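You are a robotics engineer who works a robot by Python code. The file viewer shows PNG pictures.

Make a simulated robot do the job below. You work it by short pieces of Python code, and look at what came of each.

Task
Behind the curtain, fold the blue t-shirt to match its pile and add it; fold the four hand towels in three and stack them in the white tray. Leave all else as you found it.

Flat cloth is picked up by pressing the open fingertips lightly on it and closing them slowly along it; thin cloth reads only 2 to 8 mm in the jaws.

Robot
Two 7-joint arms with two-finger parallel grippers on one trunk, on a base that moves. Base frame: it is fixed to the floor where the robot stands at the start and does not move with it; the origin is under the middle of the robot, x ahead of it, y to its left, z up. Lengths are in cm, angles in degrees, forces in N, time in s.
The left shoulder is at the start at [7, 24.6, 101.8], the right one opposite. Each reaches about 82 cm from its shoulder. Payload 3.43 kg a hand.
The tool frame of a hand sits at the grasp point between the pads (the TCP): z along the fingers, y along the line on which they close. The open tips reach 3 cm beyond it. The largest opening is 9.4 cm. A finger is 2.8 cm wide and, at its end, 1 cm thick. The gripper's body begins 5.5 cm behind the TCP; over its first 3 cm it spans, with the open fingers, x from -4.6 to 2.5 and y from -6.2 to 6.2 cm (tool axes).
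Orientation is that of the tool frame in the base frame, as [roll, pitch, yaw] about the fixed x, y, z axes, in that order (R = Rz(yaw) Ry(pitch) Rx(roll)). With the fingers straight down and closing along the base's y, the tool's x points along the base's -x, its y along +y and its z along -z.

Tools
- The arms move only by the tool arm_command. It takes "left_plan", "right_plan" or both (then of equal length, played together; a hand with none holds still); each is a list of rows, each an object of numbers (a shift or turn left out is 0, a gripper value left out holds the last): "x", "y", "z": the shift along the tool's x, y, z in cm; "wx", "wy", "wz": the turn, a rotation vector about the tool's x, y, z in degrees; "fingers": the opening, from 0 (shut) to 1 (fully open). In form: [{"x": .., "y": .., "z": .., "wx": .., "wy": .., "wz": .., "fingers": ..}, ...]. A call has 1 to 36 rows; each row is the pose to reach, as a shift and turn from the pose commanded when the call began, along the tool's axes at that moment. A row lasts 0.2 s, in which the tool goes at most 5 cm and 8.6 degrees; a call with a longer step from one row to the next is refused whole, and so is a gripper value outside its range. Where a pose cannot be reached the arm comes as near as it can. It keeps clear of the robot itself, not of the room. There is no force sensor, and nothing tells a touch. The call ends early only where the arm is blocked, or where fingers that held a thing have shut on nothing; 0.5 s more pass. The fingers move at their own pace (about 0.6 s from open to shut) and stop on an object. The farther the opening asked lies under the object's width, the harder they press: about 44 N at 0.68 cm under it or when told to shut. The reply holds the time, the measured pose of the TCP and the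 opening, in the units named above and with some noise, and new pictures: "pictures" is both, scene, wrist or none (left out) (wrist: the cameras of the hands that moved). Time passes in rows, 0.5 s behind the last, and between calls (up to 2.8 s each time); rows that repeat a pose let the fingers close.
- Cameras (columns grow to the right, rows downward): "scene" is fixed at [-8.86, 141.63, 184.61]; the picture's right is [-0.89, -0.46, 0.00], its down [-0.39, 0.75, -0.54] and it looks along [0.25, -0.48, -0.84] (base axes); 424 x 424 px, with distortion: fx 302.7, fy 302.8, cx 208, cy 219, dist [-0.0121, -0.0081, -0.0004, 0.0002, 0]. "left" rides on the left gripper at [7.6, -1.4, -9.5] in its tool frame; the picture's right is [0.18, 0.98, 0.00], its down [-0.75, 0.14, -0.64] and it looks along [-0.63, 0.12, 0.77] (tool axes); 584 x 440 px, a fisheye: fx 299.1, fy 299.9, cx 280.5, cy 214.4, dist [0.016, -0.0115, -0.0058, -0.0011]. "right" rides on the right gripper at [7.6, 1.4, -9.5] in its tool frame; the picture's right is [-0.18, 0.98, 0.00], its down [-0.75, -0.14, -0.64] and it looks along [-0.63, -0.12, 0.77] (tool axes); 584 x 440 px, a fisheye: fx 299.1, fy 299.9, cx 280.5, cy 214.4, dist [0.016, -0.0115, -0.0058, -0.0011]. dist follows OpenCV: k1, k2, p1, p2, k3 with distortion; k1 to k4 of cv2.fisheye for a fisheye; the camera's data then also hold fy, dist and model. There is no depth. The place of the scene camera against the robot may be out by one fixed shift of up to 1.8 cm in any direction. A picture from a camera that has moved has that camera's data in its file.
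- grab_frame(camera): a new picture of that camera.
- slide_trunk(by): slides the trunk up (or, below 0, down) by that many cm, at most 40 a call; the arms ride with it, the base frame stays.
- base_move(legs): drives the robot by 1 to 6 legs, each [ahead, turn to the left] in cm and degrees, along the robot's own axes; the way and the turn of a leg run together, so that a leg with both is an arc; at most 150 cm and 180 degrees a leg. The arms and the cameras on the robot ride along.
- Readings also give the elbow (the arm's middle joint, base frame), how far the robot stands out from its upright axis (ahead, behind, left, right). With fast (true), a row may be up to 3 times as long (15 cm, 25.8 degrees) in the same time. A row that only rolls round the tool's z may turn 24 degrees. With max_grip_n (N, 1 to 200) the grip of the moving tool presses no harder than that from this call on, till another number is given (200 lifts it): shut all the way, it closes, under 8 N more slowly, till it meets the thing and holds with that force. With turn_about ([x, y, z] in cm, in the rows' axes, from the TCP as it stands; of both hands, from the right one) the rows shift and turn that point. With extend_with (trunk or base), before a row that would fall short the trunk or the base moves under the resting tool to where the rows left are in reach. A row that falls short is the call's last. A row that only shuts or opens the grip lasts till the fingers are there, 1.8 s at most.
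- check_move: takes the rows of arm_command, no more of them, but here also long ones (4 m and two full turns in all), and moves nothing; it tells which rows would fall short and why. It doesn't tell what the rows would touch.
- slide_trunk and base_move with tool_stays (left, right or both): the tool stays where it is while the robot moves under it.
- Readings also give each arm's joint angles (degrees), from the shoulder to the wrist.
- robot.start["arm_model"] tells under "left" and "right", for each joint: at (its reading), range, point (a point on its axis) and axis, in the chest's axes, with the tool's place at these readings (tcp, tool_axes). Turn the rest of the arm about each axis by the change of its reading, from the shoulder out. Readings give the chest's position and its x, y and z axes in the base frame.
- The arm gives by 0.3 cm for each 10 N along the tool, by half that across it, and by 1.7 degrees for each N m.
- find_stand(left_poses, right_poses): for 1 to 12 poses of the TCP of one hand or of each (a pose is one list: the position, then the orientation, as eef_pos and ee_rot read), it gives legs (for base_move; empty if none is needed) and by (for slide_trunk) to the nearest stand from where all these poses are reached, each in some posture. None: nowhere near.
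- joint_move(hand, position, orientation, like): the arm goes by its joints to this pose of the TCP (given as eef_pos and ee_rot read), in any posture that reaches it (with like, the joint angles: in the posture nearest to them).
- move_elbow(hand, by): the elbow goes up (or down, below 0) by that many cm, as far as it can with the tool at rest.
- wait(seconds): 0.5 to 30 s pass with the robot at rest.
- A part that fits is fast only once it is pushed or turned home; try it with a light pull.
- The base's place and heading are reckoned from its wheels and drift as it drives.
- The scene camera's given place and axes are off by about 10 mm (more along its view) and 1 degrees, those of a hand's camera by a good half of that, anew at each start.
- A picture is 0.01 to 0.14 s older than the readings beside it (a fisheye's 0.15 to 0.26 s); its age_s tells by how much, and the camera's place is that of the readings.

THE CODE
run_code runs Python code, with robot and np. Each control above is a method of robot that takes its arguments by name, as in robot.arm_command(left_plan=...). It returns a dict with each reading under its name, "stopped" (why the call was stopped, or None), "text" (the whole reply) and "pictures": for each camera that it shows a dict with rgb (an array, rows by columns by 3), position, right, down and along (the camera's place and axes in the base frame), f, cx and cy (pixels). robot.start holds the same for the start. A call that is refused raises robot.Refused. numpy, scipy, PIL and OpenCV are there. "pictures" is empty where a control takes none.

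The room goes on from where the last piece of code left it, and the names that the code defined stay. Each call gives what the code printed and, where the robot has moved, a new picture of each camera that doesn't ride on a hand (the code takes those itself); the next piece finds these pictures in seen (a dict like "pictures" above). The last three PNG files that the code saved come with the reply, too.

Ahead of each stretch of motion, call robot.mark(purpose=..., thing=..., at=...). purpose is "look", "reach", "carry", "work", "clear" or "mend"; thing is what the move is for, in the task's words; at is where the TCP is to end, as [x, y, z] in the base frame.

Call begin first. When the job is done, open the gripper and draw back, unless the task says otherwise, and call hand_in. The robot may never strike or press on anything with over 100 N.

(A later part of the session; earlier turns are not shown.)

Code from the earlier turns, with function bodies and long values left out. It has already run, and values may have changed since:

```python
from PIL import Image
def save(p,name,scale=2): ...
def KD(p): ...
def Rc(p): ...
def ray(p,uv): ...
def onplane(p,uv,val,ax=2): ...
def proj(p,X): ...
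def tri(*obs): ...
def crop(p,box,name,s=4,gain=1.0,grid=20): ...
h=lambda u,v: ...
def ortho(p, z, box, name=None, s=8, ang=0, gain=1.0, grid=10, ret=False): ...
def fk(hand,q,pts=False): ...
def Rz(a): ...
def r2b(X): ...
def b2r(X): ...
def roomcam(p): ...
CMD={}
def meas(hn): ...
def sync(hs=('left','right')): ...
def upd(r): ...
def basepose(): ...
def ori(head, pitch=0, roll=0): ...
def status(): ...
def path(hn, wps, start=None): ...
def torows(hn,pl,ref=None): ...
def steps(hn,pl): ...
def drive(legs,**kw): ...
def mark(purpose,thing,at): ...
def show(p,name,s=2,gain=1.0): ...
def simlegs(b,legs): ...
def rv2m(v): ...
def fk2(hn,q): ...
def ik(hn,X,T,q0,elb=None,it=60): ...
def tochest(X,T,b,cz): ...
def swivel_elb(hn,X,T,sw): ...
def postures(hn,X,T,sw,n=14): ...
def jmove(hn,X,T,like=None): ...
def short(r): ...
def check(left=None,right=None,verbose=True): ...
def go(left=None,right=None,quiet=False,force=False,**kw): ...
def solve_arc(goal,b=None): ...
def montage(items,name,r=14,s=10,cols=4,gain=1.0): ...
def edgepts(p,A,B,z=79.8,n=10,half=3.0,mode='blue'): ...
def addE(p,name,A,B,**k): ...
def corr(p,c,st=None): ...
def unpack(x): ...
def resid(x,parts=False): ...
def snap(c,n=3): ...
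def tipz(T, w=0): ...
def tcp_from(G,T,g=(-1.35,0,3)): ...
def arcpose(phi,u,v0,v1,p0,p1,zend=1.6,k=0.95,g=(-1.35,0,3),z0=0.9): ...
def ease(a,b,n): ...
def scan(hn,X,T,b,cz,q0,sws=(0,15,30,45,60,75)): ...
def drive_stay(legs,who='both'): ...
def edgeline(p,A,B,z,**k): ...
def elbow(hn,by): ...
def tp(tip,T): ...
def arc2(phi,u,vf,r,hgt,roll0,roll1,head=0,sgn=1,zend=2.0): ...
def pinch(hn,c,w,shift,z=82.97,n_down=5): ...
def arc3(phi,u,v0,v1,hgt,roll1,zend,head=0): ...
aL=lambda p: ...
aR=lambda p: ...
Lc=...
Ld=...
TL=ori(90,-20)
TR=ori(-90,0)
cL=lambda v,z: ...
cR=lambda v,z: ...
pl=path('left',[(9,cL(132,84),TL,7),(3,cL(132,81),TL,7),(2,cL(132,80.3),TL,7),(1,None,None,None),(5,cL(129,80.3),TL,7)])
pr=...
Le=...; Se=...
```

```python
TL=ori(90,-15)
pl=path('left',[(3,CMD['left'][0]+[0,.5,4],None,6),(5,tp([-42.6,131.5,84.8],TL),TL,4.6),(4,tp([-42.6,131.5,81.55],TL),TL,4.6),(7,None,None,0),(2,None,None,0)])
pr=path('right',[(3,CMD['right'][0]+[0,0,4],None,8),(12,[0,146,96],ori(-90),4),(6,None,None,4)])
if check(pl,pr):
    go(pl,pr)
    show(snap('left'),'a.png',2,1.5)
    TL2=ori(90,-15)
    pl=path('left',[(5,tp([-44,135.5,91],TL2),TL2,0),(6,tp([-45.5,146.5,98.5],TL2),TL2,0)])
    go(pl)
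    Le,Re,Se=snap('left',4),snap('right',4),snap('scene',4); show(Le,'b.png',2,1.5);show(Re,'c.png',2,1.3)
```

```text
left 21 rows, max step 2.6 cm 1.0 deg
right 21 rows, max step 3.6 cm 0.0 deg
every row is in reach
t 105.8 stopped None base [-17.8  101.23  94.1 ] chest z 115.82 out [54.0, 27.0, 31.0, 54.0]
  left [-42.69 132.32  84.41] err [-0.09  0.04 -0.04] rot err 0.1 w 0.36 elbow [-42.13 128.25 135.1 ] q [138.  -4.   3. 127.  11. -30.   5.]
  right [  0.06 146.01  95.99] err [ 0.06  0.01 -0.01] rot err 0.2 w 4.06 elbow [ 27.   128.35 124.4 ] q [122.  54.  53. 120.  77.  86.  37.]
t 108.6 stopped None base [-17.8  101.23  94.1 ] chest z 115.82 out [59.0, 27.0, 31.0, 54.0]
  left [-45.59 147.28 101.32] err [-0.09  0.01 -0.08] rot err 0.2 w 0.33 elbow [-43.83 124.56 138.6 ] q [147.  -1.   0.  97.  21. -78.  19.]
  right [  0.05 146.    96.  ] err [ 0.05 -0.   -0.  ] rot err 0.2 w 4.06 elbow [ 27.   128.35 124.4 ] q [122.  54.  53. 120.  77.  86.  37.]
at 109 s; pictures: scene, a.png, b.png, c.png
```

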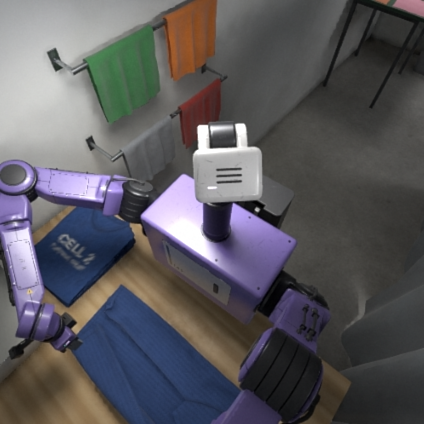

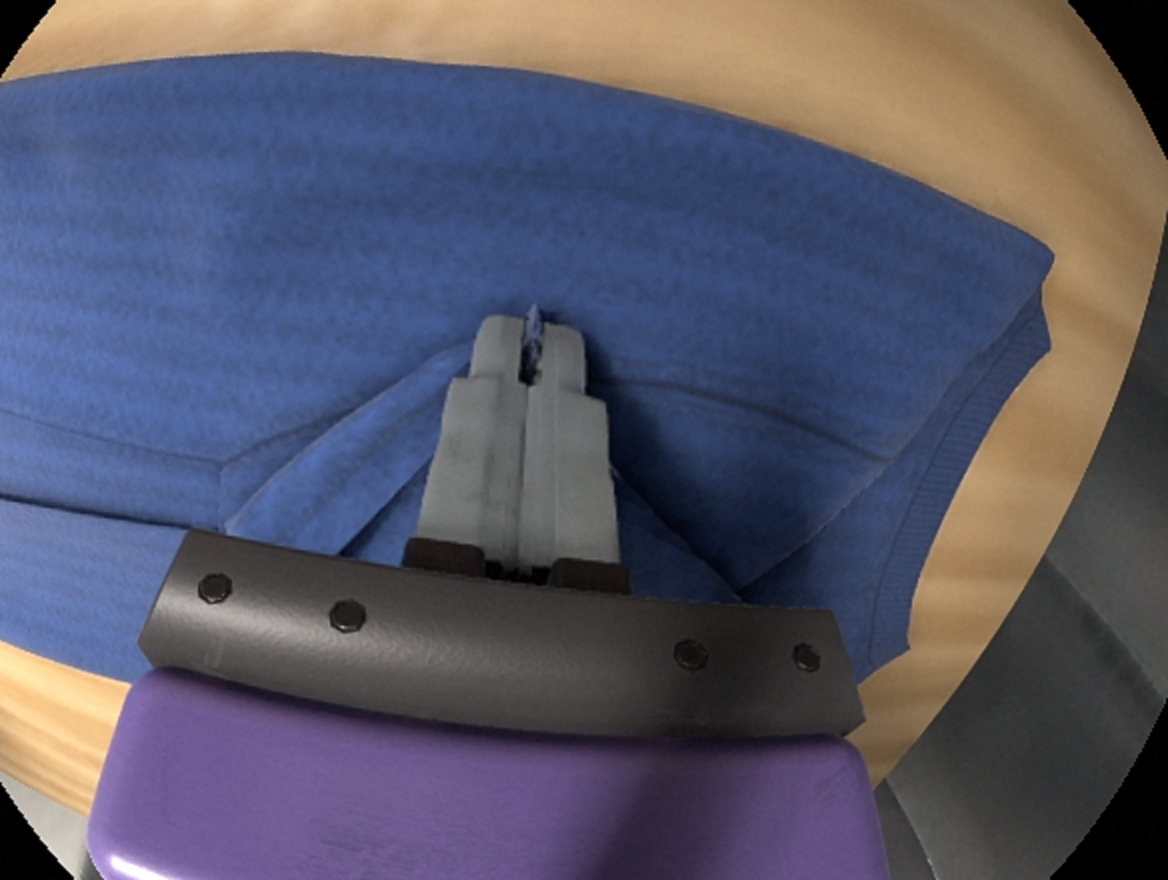

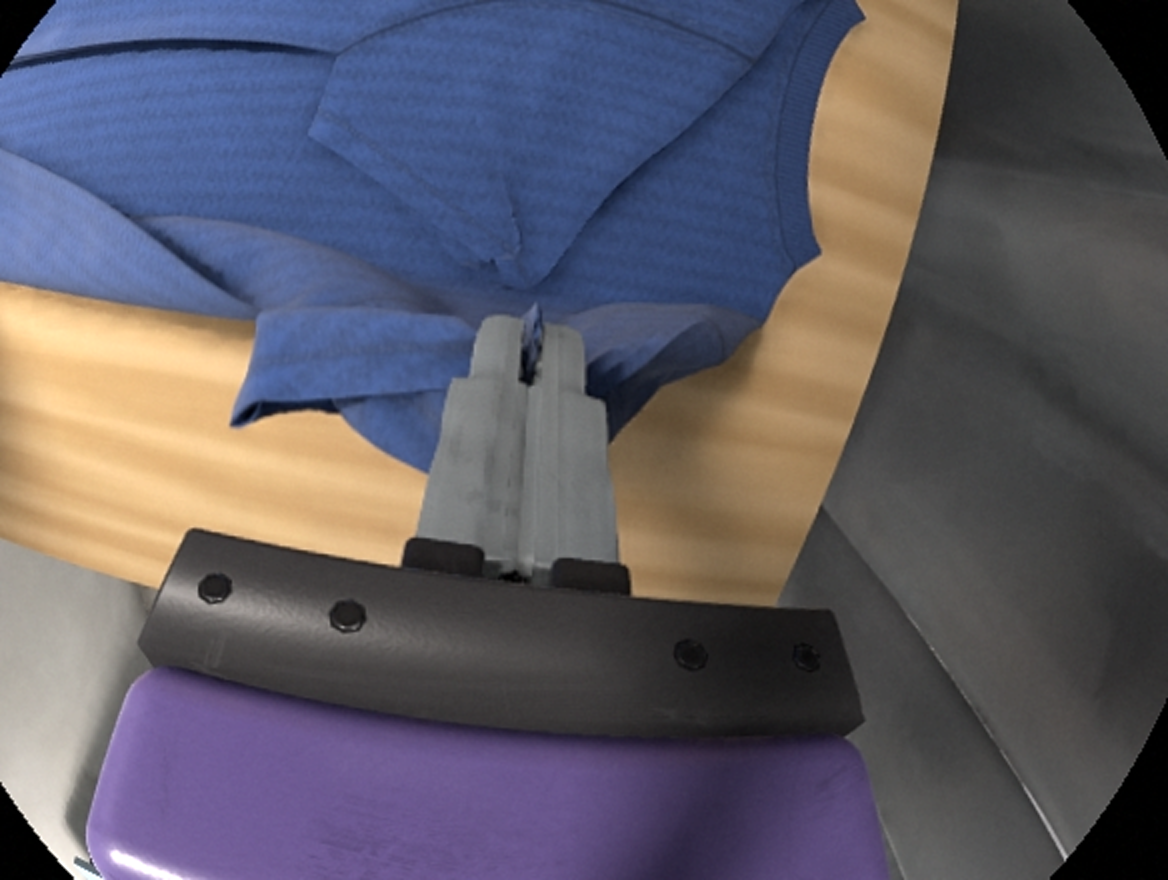

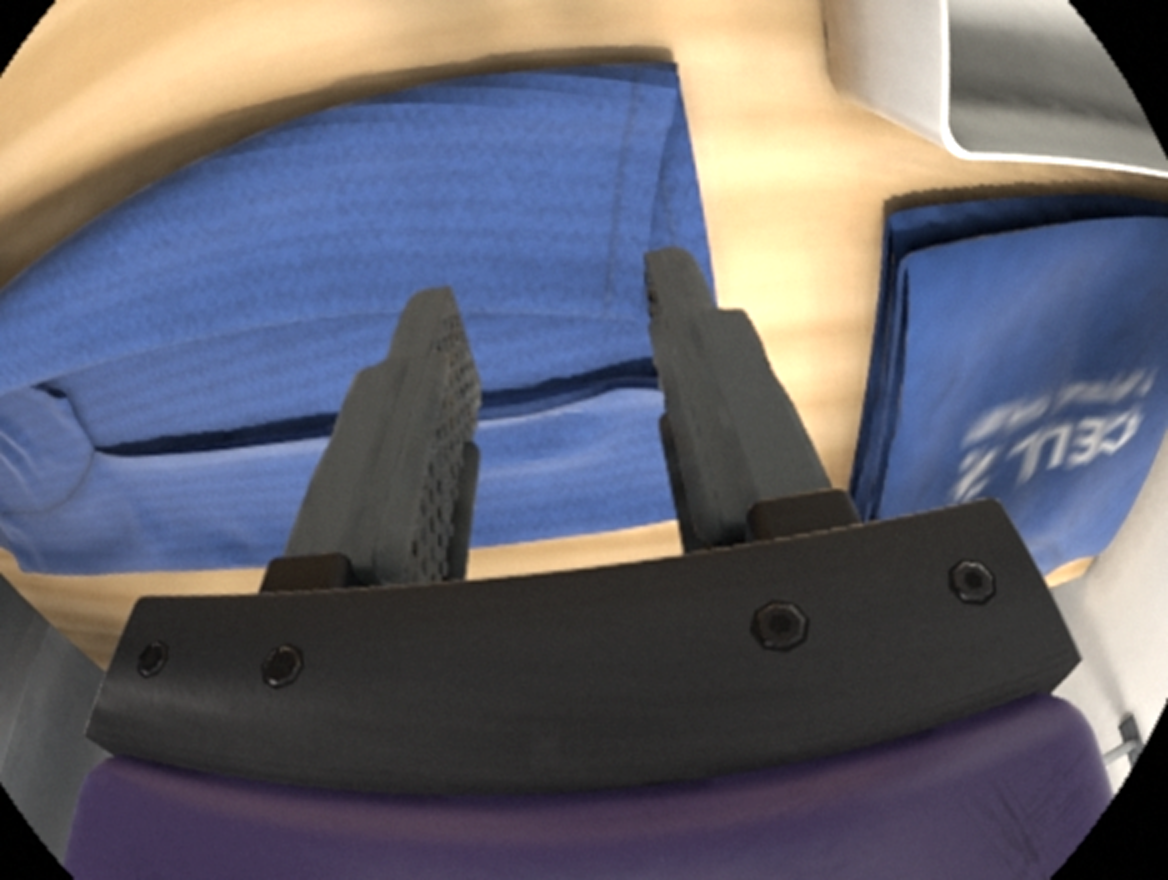

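```python
TL2=ori(90,-15)
pl=path('left',[(4,tp([-45.7,150.5,101],TL2),TL2,0)])
for p in ease(90,170,13):
    a=np.radians(p); pl.append([tp([-45.7,150.8+20.8*np.cos(a),80.5+20.3*np.sin(a)],TL2),TL2,0])
go(pl)
Le,Re,Se=snap('left',4),snap('right',4),snap('scene',4); show(Le,'a.png',2,1.5);show(Re,'b.png',2,1.3)
a=ortho(Se,80.9,(-65,20,118,160),None,14,grid=5,gain=1.8); b_=ortho(Re,80.9,(-65,20,118,160),None,14,grid=5,gain=1.3)
Image.fromarray(np.vstack([a,b_])).save('c.png')
```

```text
t 113.1 stopped None base [-17.8  101.23  94.1 ] chest z 115.82 out [54.0, 27.0, 31.0, 54.0]
  left [-45.75 131.17  86.86] err [-0.05  0.08 -0.06] rot err 0.1 w 0.33 elbow [-43.98 126.06 137.2 ] q [143.  -1.  -2. 131.   8. -32.   3.]
  right [  0.06 146.03  95.98] err [ 0.06  0.03 -0.02] rot err 0.2 w 4.06 elbow [ 27.   128.35 124.4 ] q [122.  54.  53. 120.  77.  86.  37.]
at 113 s; pictures: scene, a.png, b.png, c.png
```

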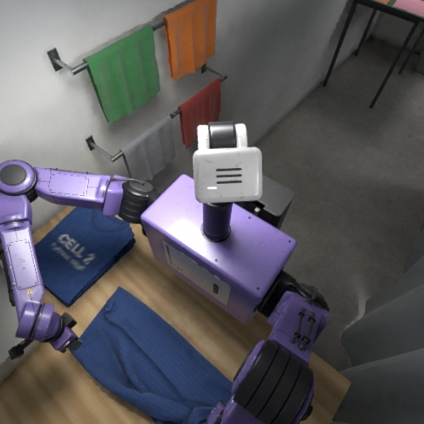

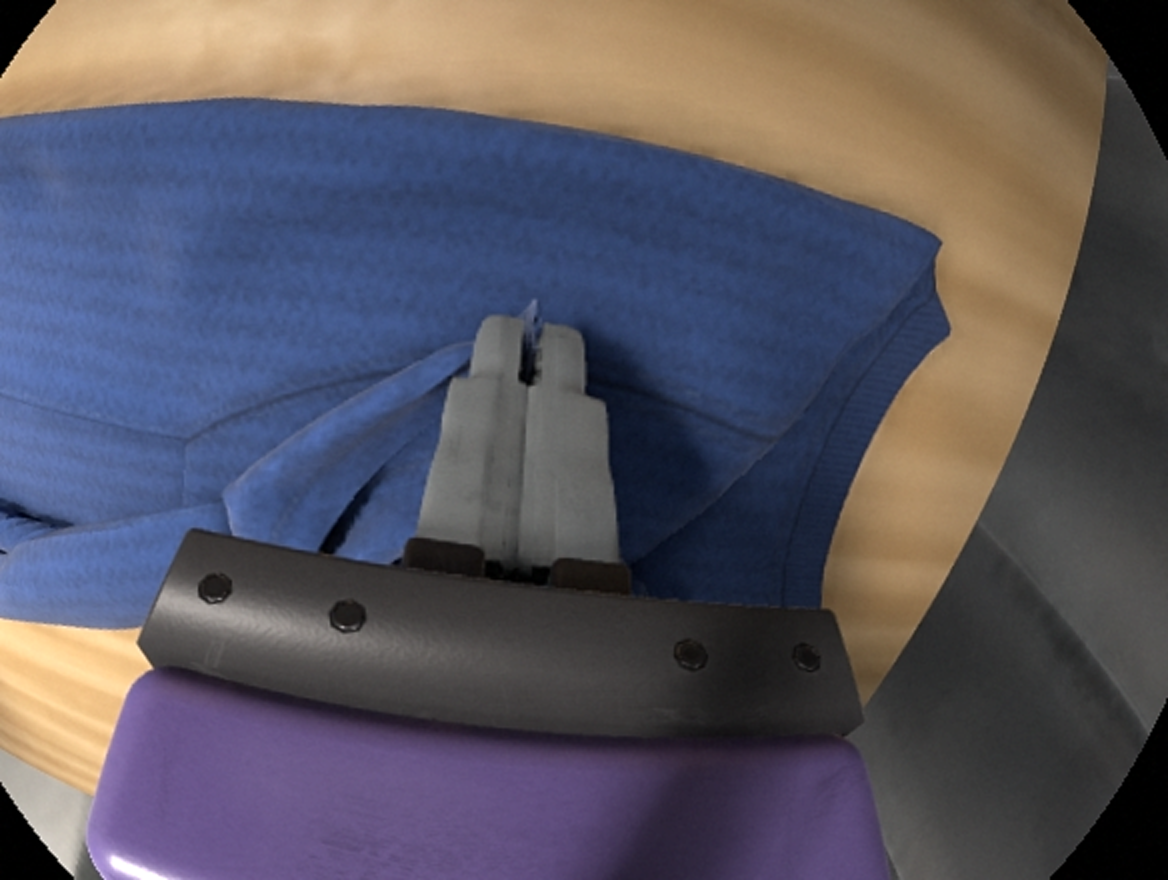

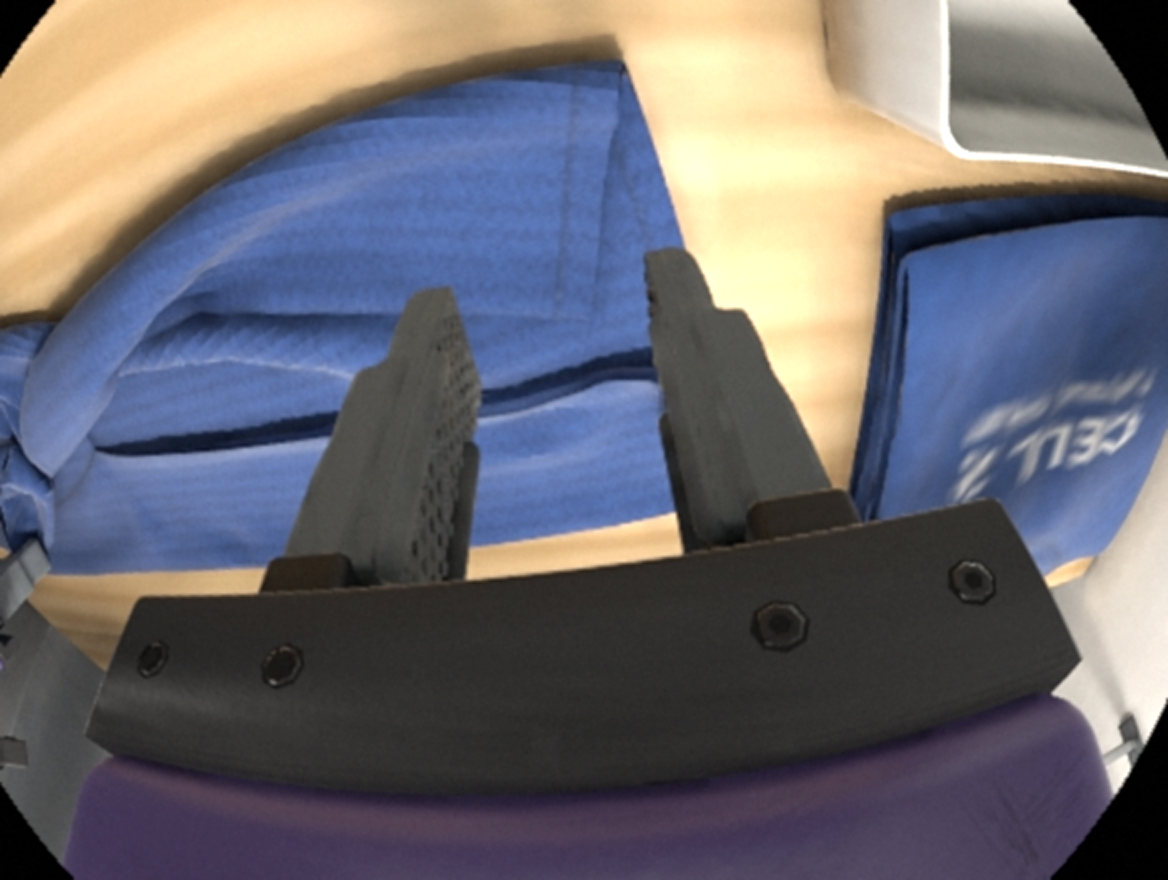

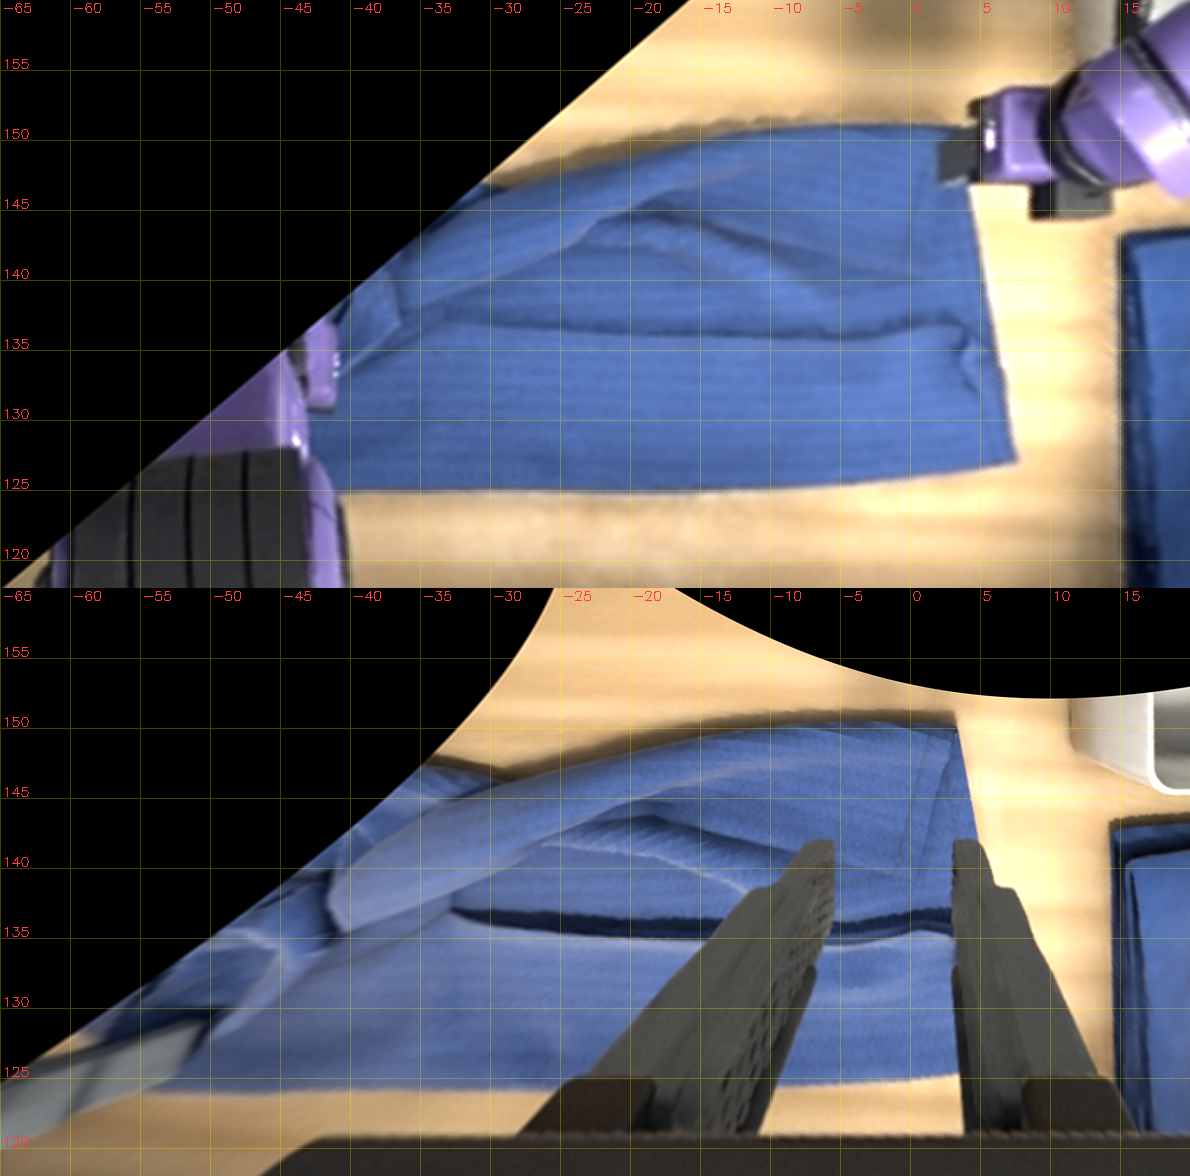

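```python
TL2=ori(90,-15); TL3=ori(90,-25)
pl=path('left',[(5,tp([-43,138,93],TL2),TL2,0),(7,tp([-41.5,153,97],TL3),TL3,0)])
go(pl)
Le,Re,Se=snap('left',4),snap('right',4),snap('scene',4); show(Le,'a.png',2,1.5);show(Re,'b.png',2,1.3)
a=ortho(Se,80.9,(-65,20,118,165),None,14,grid=5,gain=1.8); b_=ortho(Le,80.9,(-65,20,118,165),None,14,grid=5,gain=1.5)
Image.fromarray(np.vstack([a,b_])).save('c.png')
```

```text
t 116.0 stopped None base [-17.8  101.23  94.1 ] chest z 115.82 out [69.0, 27.0, 31.0, 54.0]
  left [-41.58 154.29  99.66] err [-0.08  0.02 -0.06] rot err 0.2 w 0.33 elbow [-42.62 131.62 130.4 ] q [ 126.   -4.    4.   65.   32. -104.   35.]
  right [  0.06 145.99  96.  ] err [ 0.06 -0.01 -0.  ] rot err 0.2 w 4.06 elbow [ 27.   128.35 124.4 ] q [122.  54.  53. 120.  77.  86.  37.]
at 116 s; pictures: scene, a.png, b.png, c.png
```

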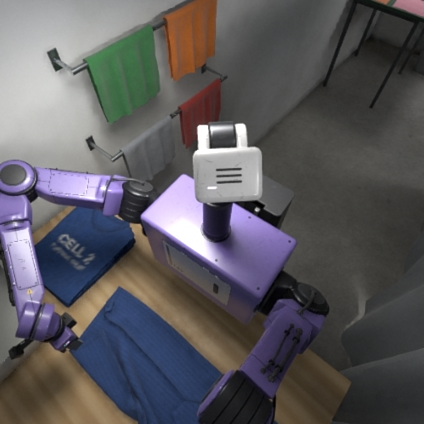

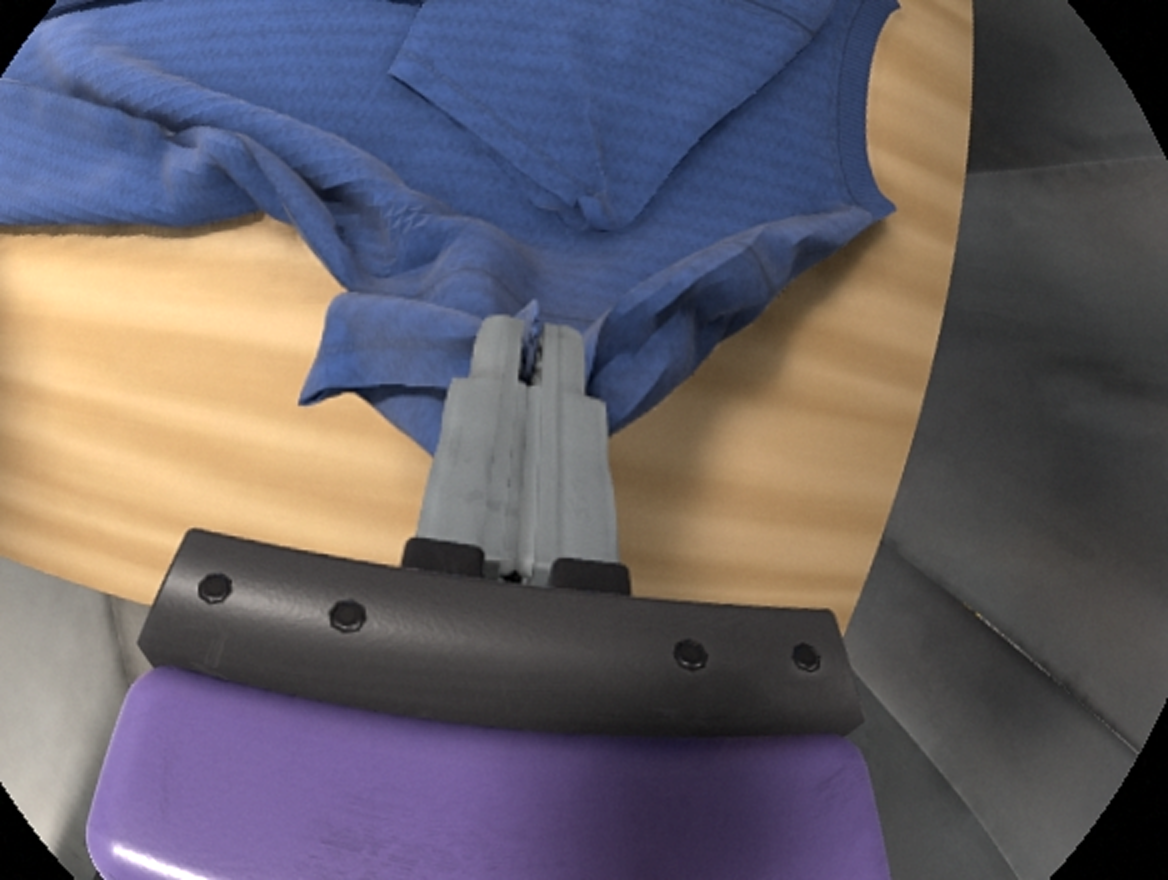

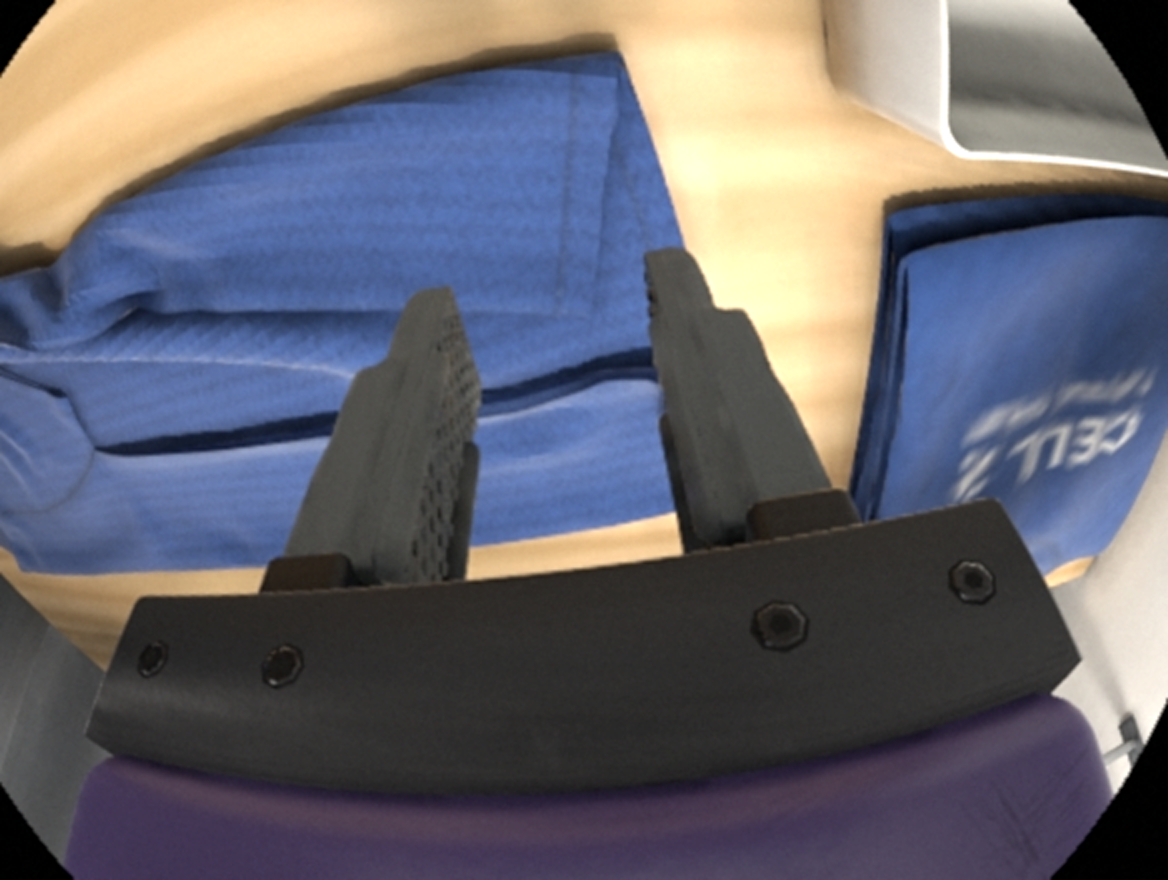

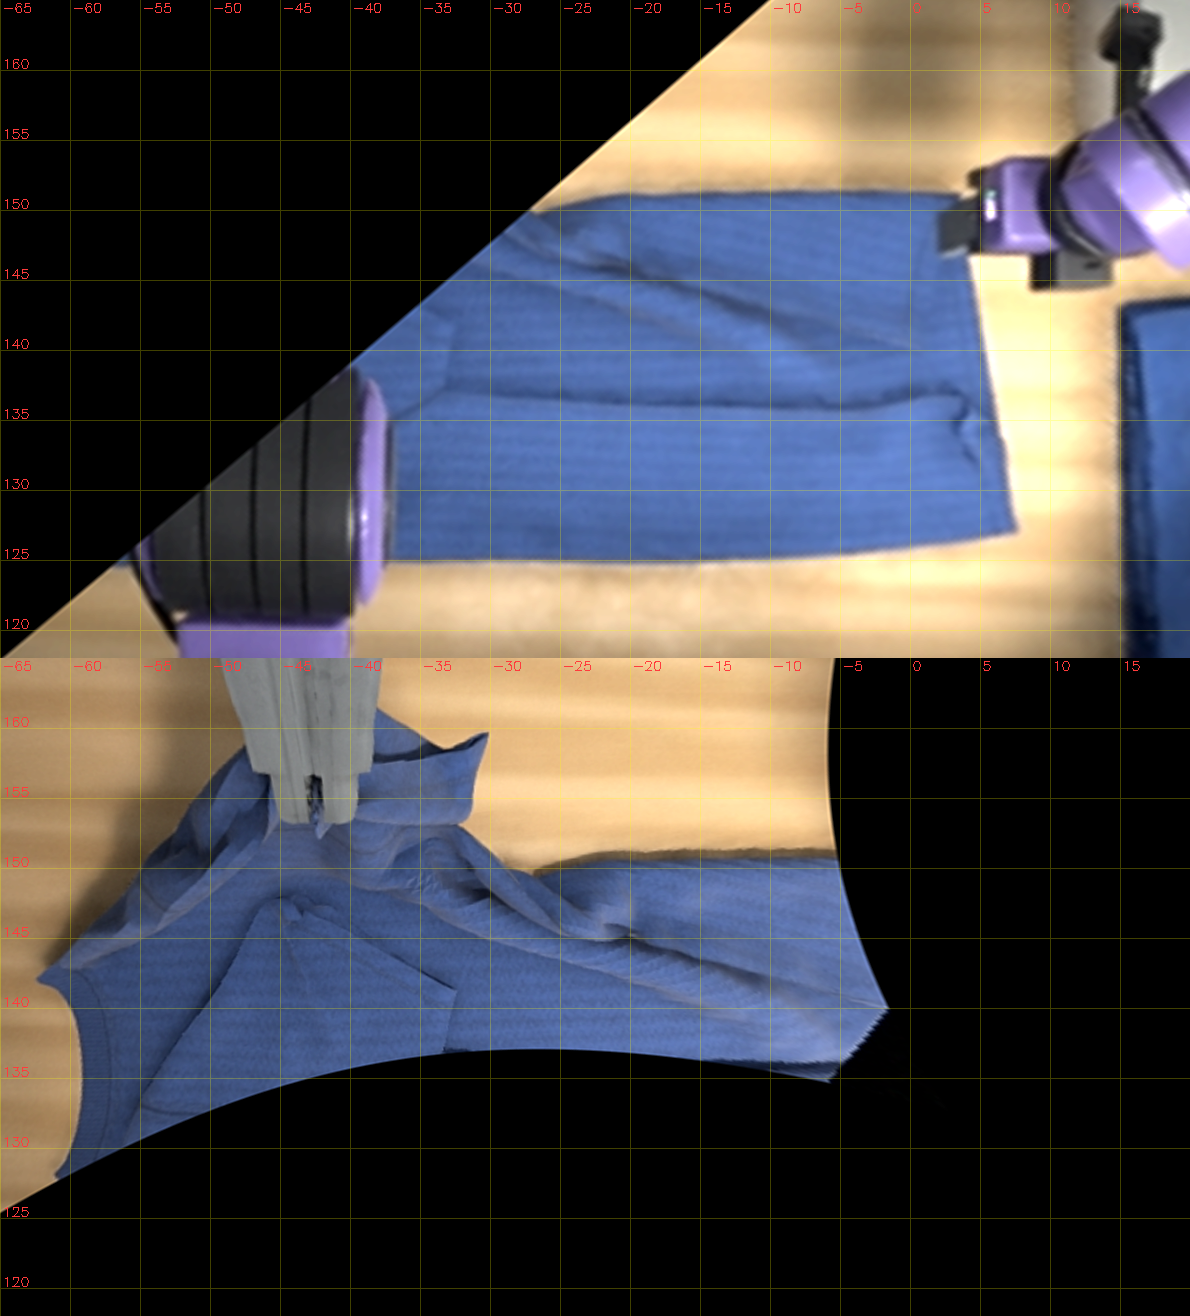

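```python
T4=ori(90,5); T5=ori(90,25)
pl=path('left',[(6,tp([-42.5,163,92.5],T4),T4,0),(6,tp([-43,169.5,82.8],T5),T5,0)])
if check(pl):
    go(pl)
    Le,Re,Se=snap('left',4),snap('right',4),snap('scene',4); show(Le,'a.png',2,1.5);show(Re,'b.png',2,1.3)
    a=ortho(Se,80.9,(-65,20,118,175),None,14,grid=5,gain=1.8); b_=ortho(Le,80.9,(-65,20,140,178),None,14,grid=5,gain=1.5)
    Image.fromarray(np.vstack([a,b_])).save('c.png')
```

```text
left 12 rows, max step 2.2 cm 5.0 deg
every row is in reach
t 119.2 stopped None base [-17.8  101.23  94.1 ] chest z 115.82 out [71.0, 27.0, 31.0, 54.0]
  left [-43.07 168.28  85.47] err [-0.07  0.04 -0.05] rot err 0.2 w 0.33 elbow [-42.54 134.32 124.1 ] q [112.  -5.   0.  67.  11. -24.   2.]
  right [  0.06 146.02  95.99] err [ 0.06  0.02 -0.01] rot err 0.2 w 4.06 elbow [ 27.   128.35 124.4 ] q [122.  54.  53. 120.  77.  86.  37.]
at 119 s; pictures: scene, a.png, b.png, c.png
```

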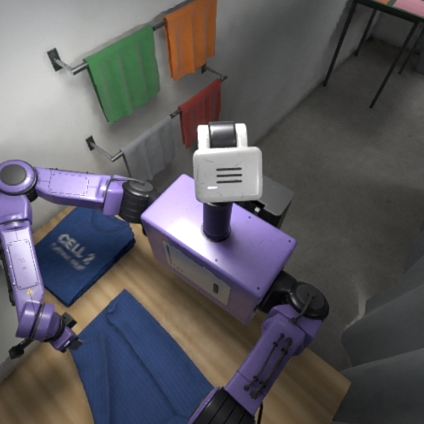

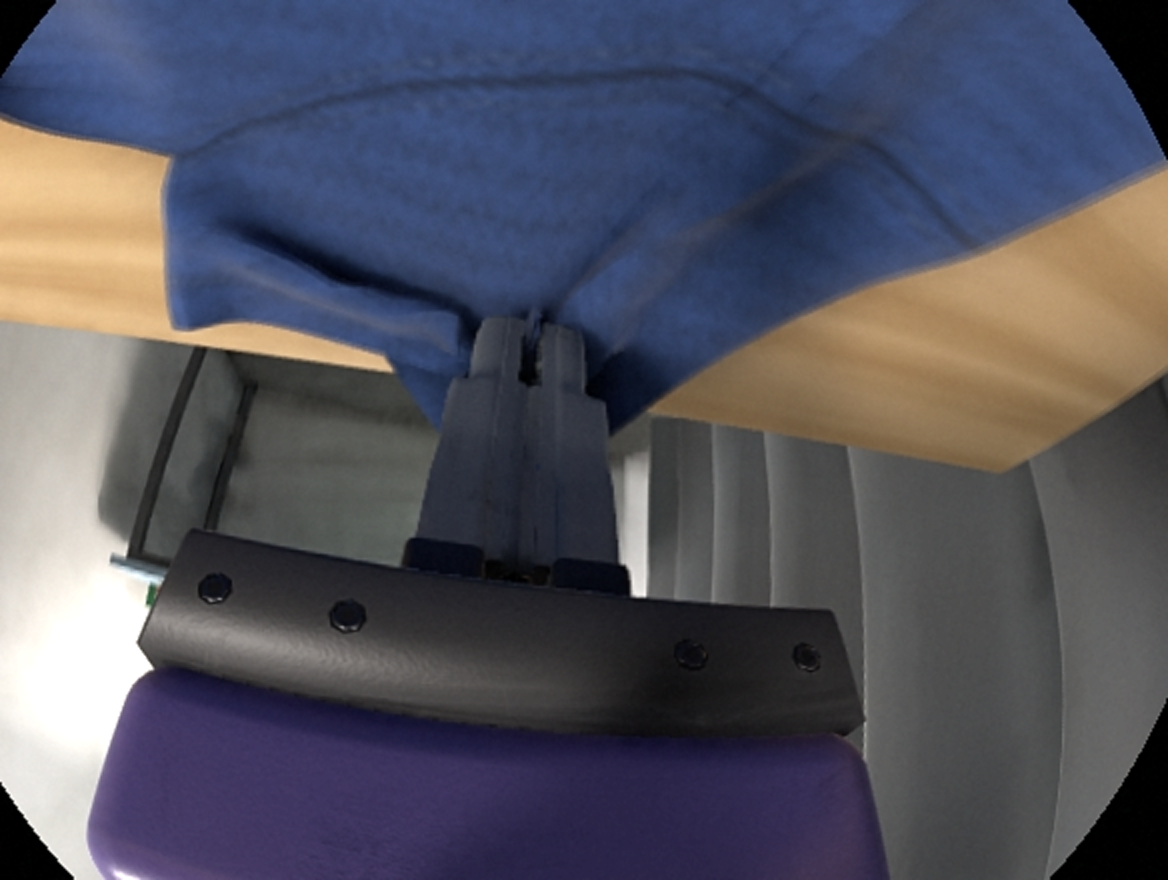

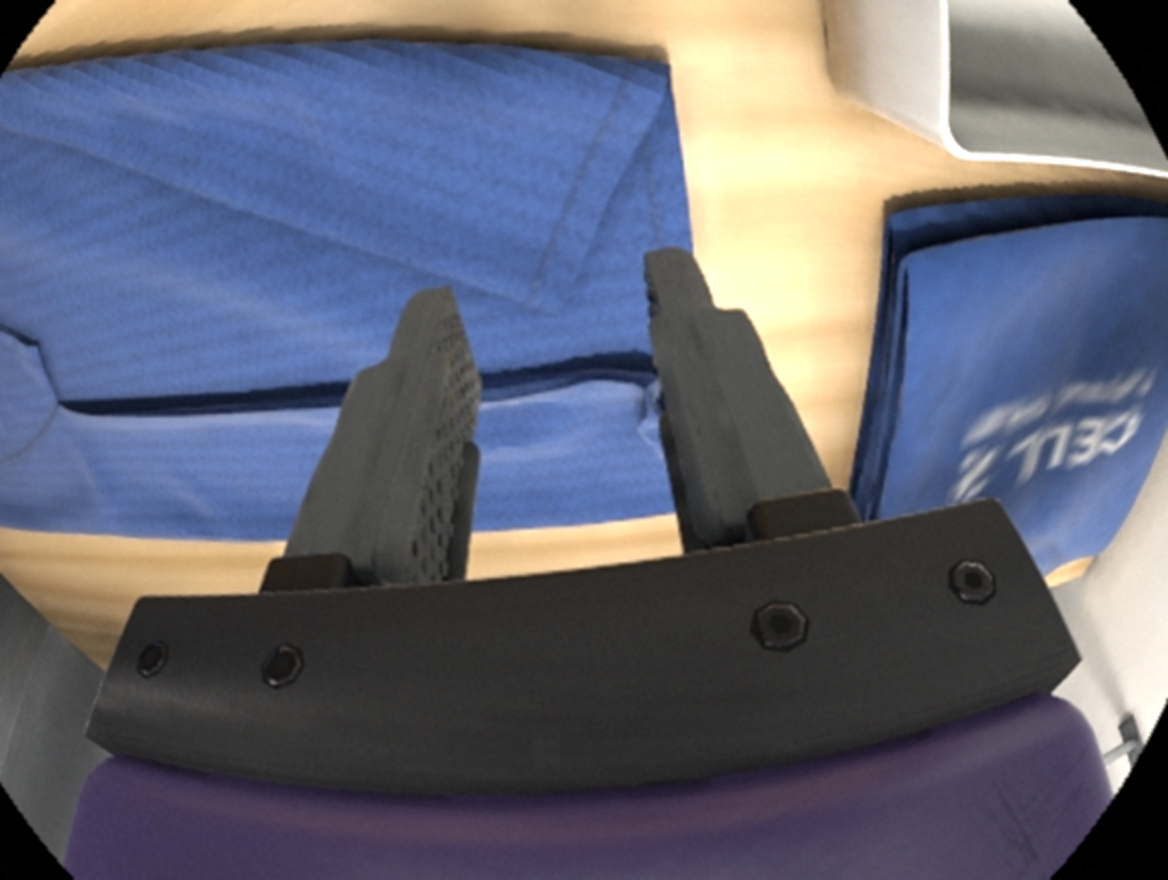

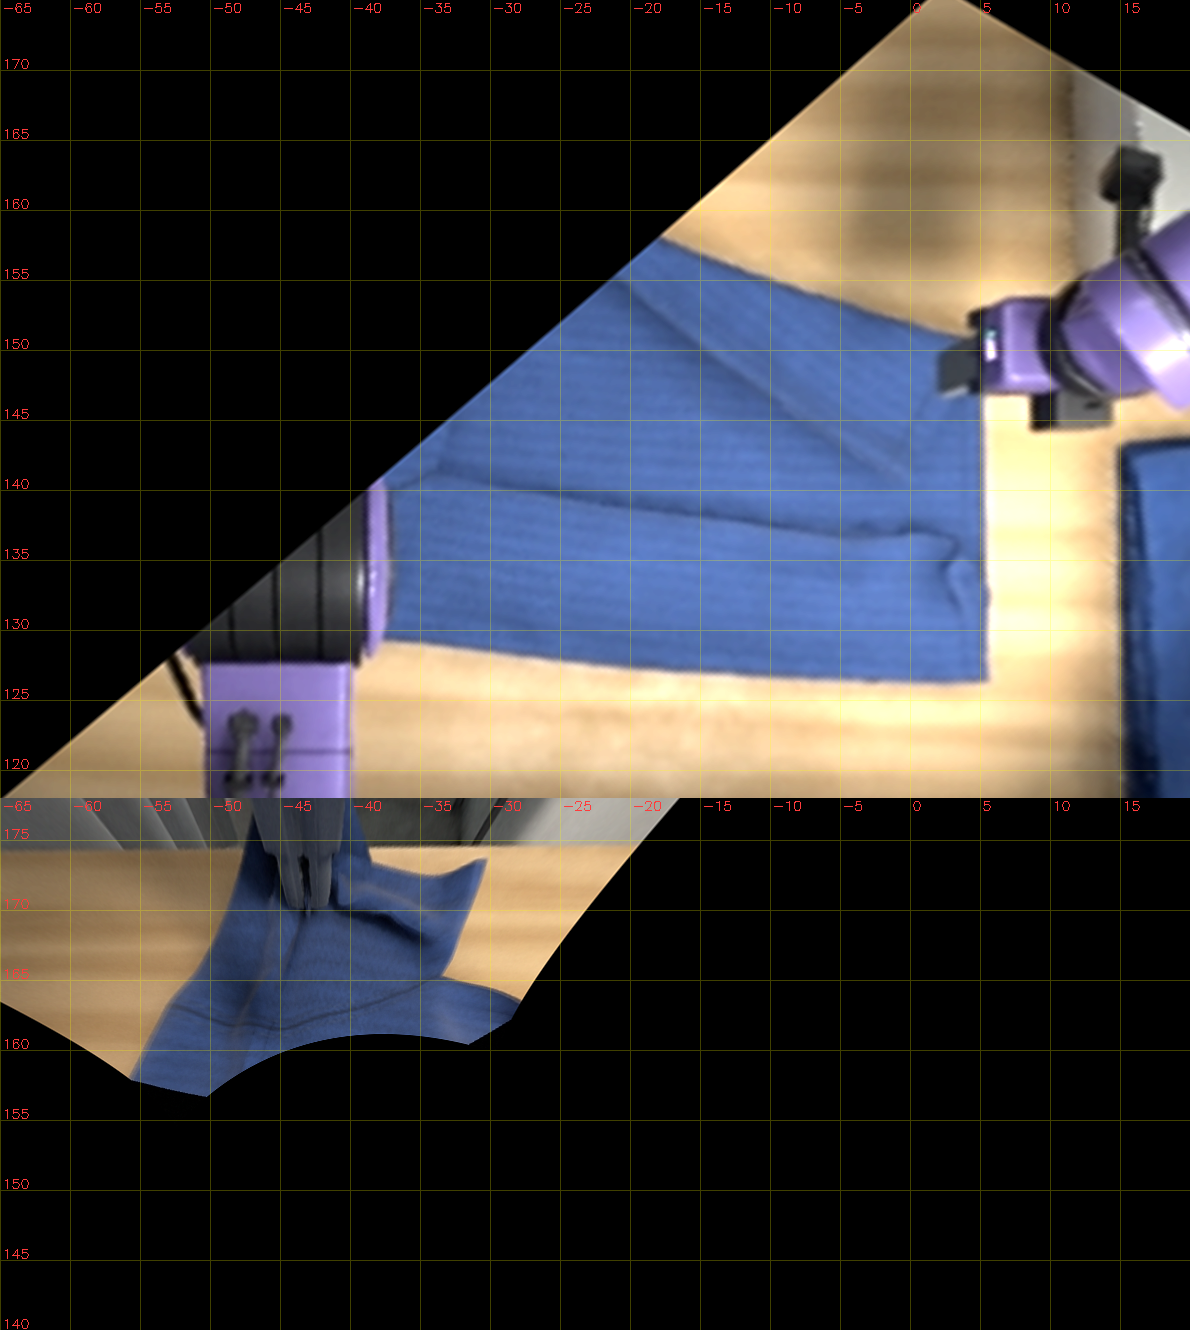

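```python
TR=ori(-90,0)
pr=path('right',[(7,[-24,141,95],TR,7),(7,[-45,135,90],TR,9)])
if check(None,pr):
    go(None,pr)
    Re=snap('right',4); show(Re,'b.png',2,1.5)
    ortho(Re,80.9,(-68,-15,118,150),'c.png',20,grid=5,gain=1.6)
```

```text
right 14 rows, max step 3.7 cm 0.0 deg
right hand would fall short: row 14 (row 14: joint 2 at its end (1 is at the shoulder); short by 2.0 cm and 0.0 degrees; no clear posture reaches the last pose from here; it does with the tool turned by [3.0, 15.0, 0.0] degrees about the base axes; with extend_with the robot looks for a place from which the rows are in reach)
at 119 s; pictures: scene
```

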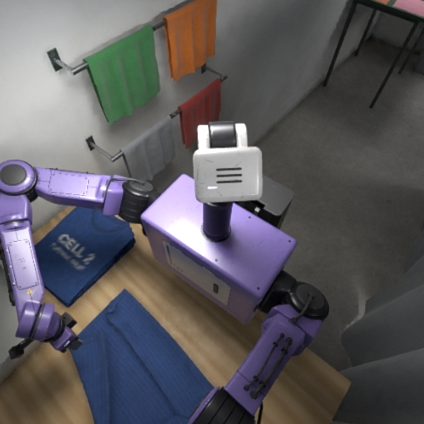

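```python
TR=ori(-90,0,-28)
pr=path('right',[(7,[-24,141,95],ori(-90,0,-14),2),(7,tp([-47,135,85.5],TR),TR,0)])
if check(None,pr):
    go(None,pr)
    Re=snap('right',4); show(Re,'b.png',2,1.5)
    ortho(Re,80.9,(-68,-15,118,150),'c.png',20,grid=5,gain=1.6)
```

```text
right 14 rows, max step 3.6 cm 2.0 deg
every row is in reach
t 122.8 stopped None base [-17.8  101.23  94.1 ] chest z 115.82 out [71.0, 27.0, 31.0, 31.0]
  left [-43.06 168.26  85.49] err [-0.06  0.02 -0.03] rot err 0.3 w 0.33 elbow [-42.54 134.32 124.1 ] q [112.  -5.   0.  67.  11. -24.   2.]
  right [-45.57 134.92  88.28] err [ 0.02 -0.08  0.13] rot err 0.1 w 0.0 elbow [ -4.43 136.96 114.3 ] q [ 88. -12.  74.  83.  70.  54.  88.]
at 123 s; pictures: scene, b.png, c.png
```

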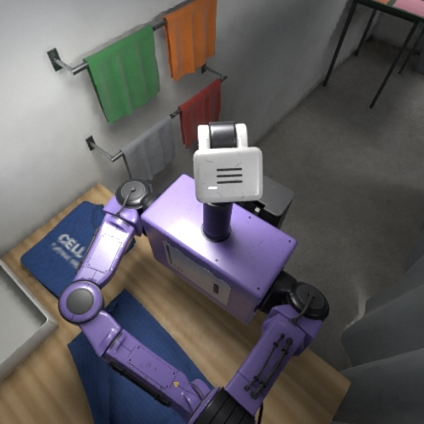

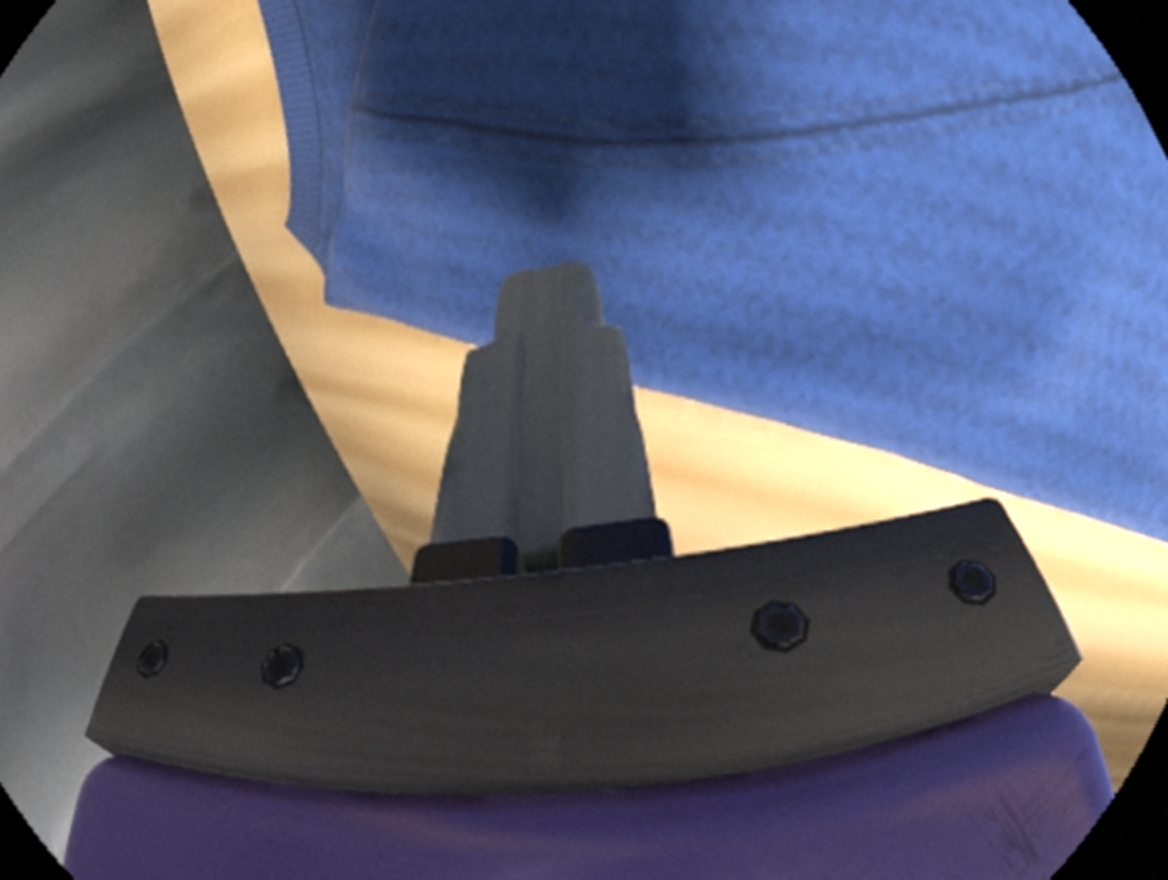

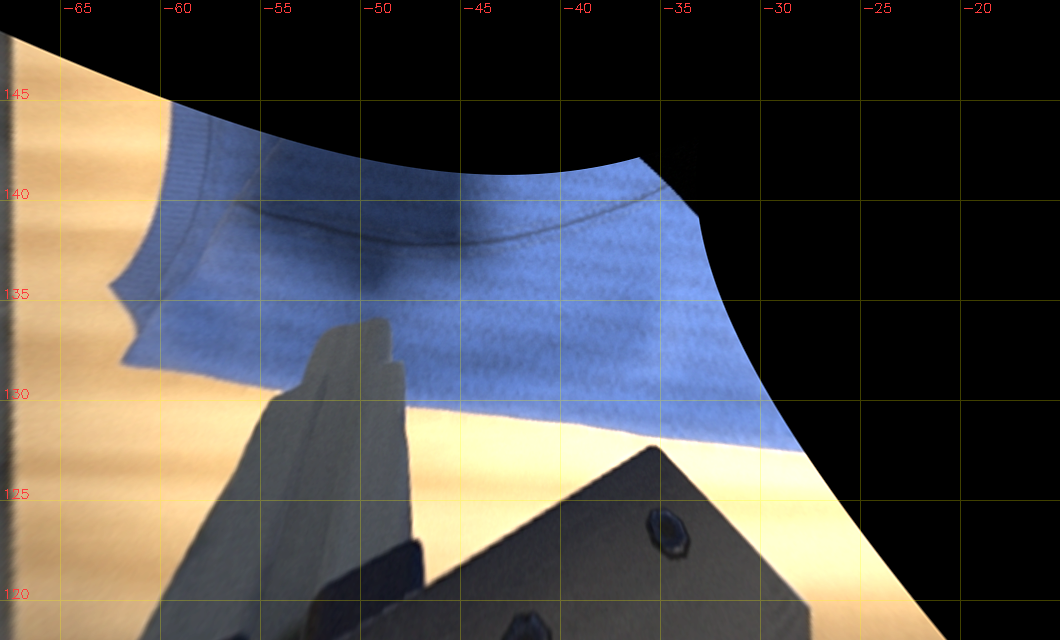

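```python
dz=tipz(TR)-(-3*TR[2,2]); print(dz)
t=lambda v,z:tp([-47,v,z+dz],TR)
pr=path('right',[(3,t(135.7,81.2),TR,0),(2,t(135.7,80.32),TR,0),(1,None,None,0),(7,t(131.4,80.32),TR,0)])
if check(None,pr):
    go(None,pr)
    Re=snap('right',4); show(Re,'b.png',2,1.5); Le=snap('left',3); show(Le,'a.png',2,1.5)
    ortho(Re,80.9,(-68,-15,118,150),'c.png',20,grid=5,gain=1.6)
```

```text
0.28168293767153463
right 13 rows, max step 1.8 cm 0.0 deg
every row is in reach
t 125.9 stopped None base [-17.8  101.23  94.1 ] chest z 115.82 out [71.0, 27.0, 31.0, 31.0]
  left [-43.06 168.22  85.48] err [-0.06 -0.02 -0.04] rot err 0.2 w 0.33 elbow [-42.54 134.32 124.1 ] q [112.  -5.   0.  67.  11. -24.   2.]
  right [-45.56 131.54  83.49] err [0.03 0.14 0.24] rot err 0.4 w 0.0 elbow [ -5.4  136.31 111.7 ] q [ 84. -14.  69.  84.  62.  50.  97.]
at 126 s; pictures: scene, b.png, a.png, c.png
```

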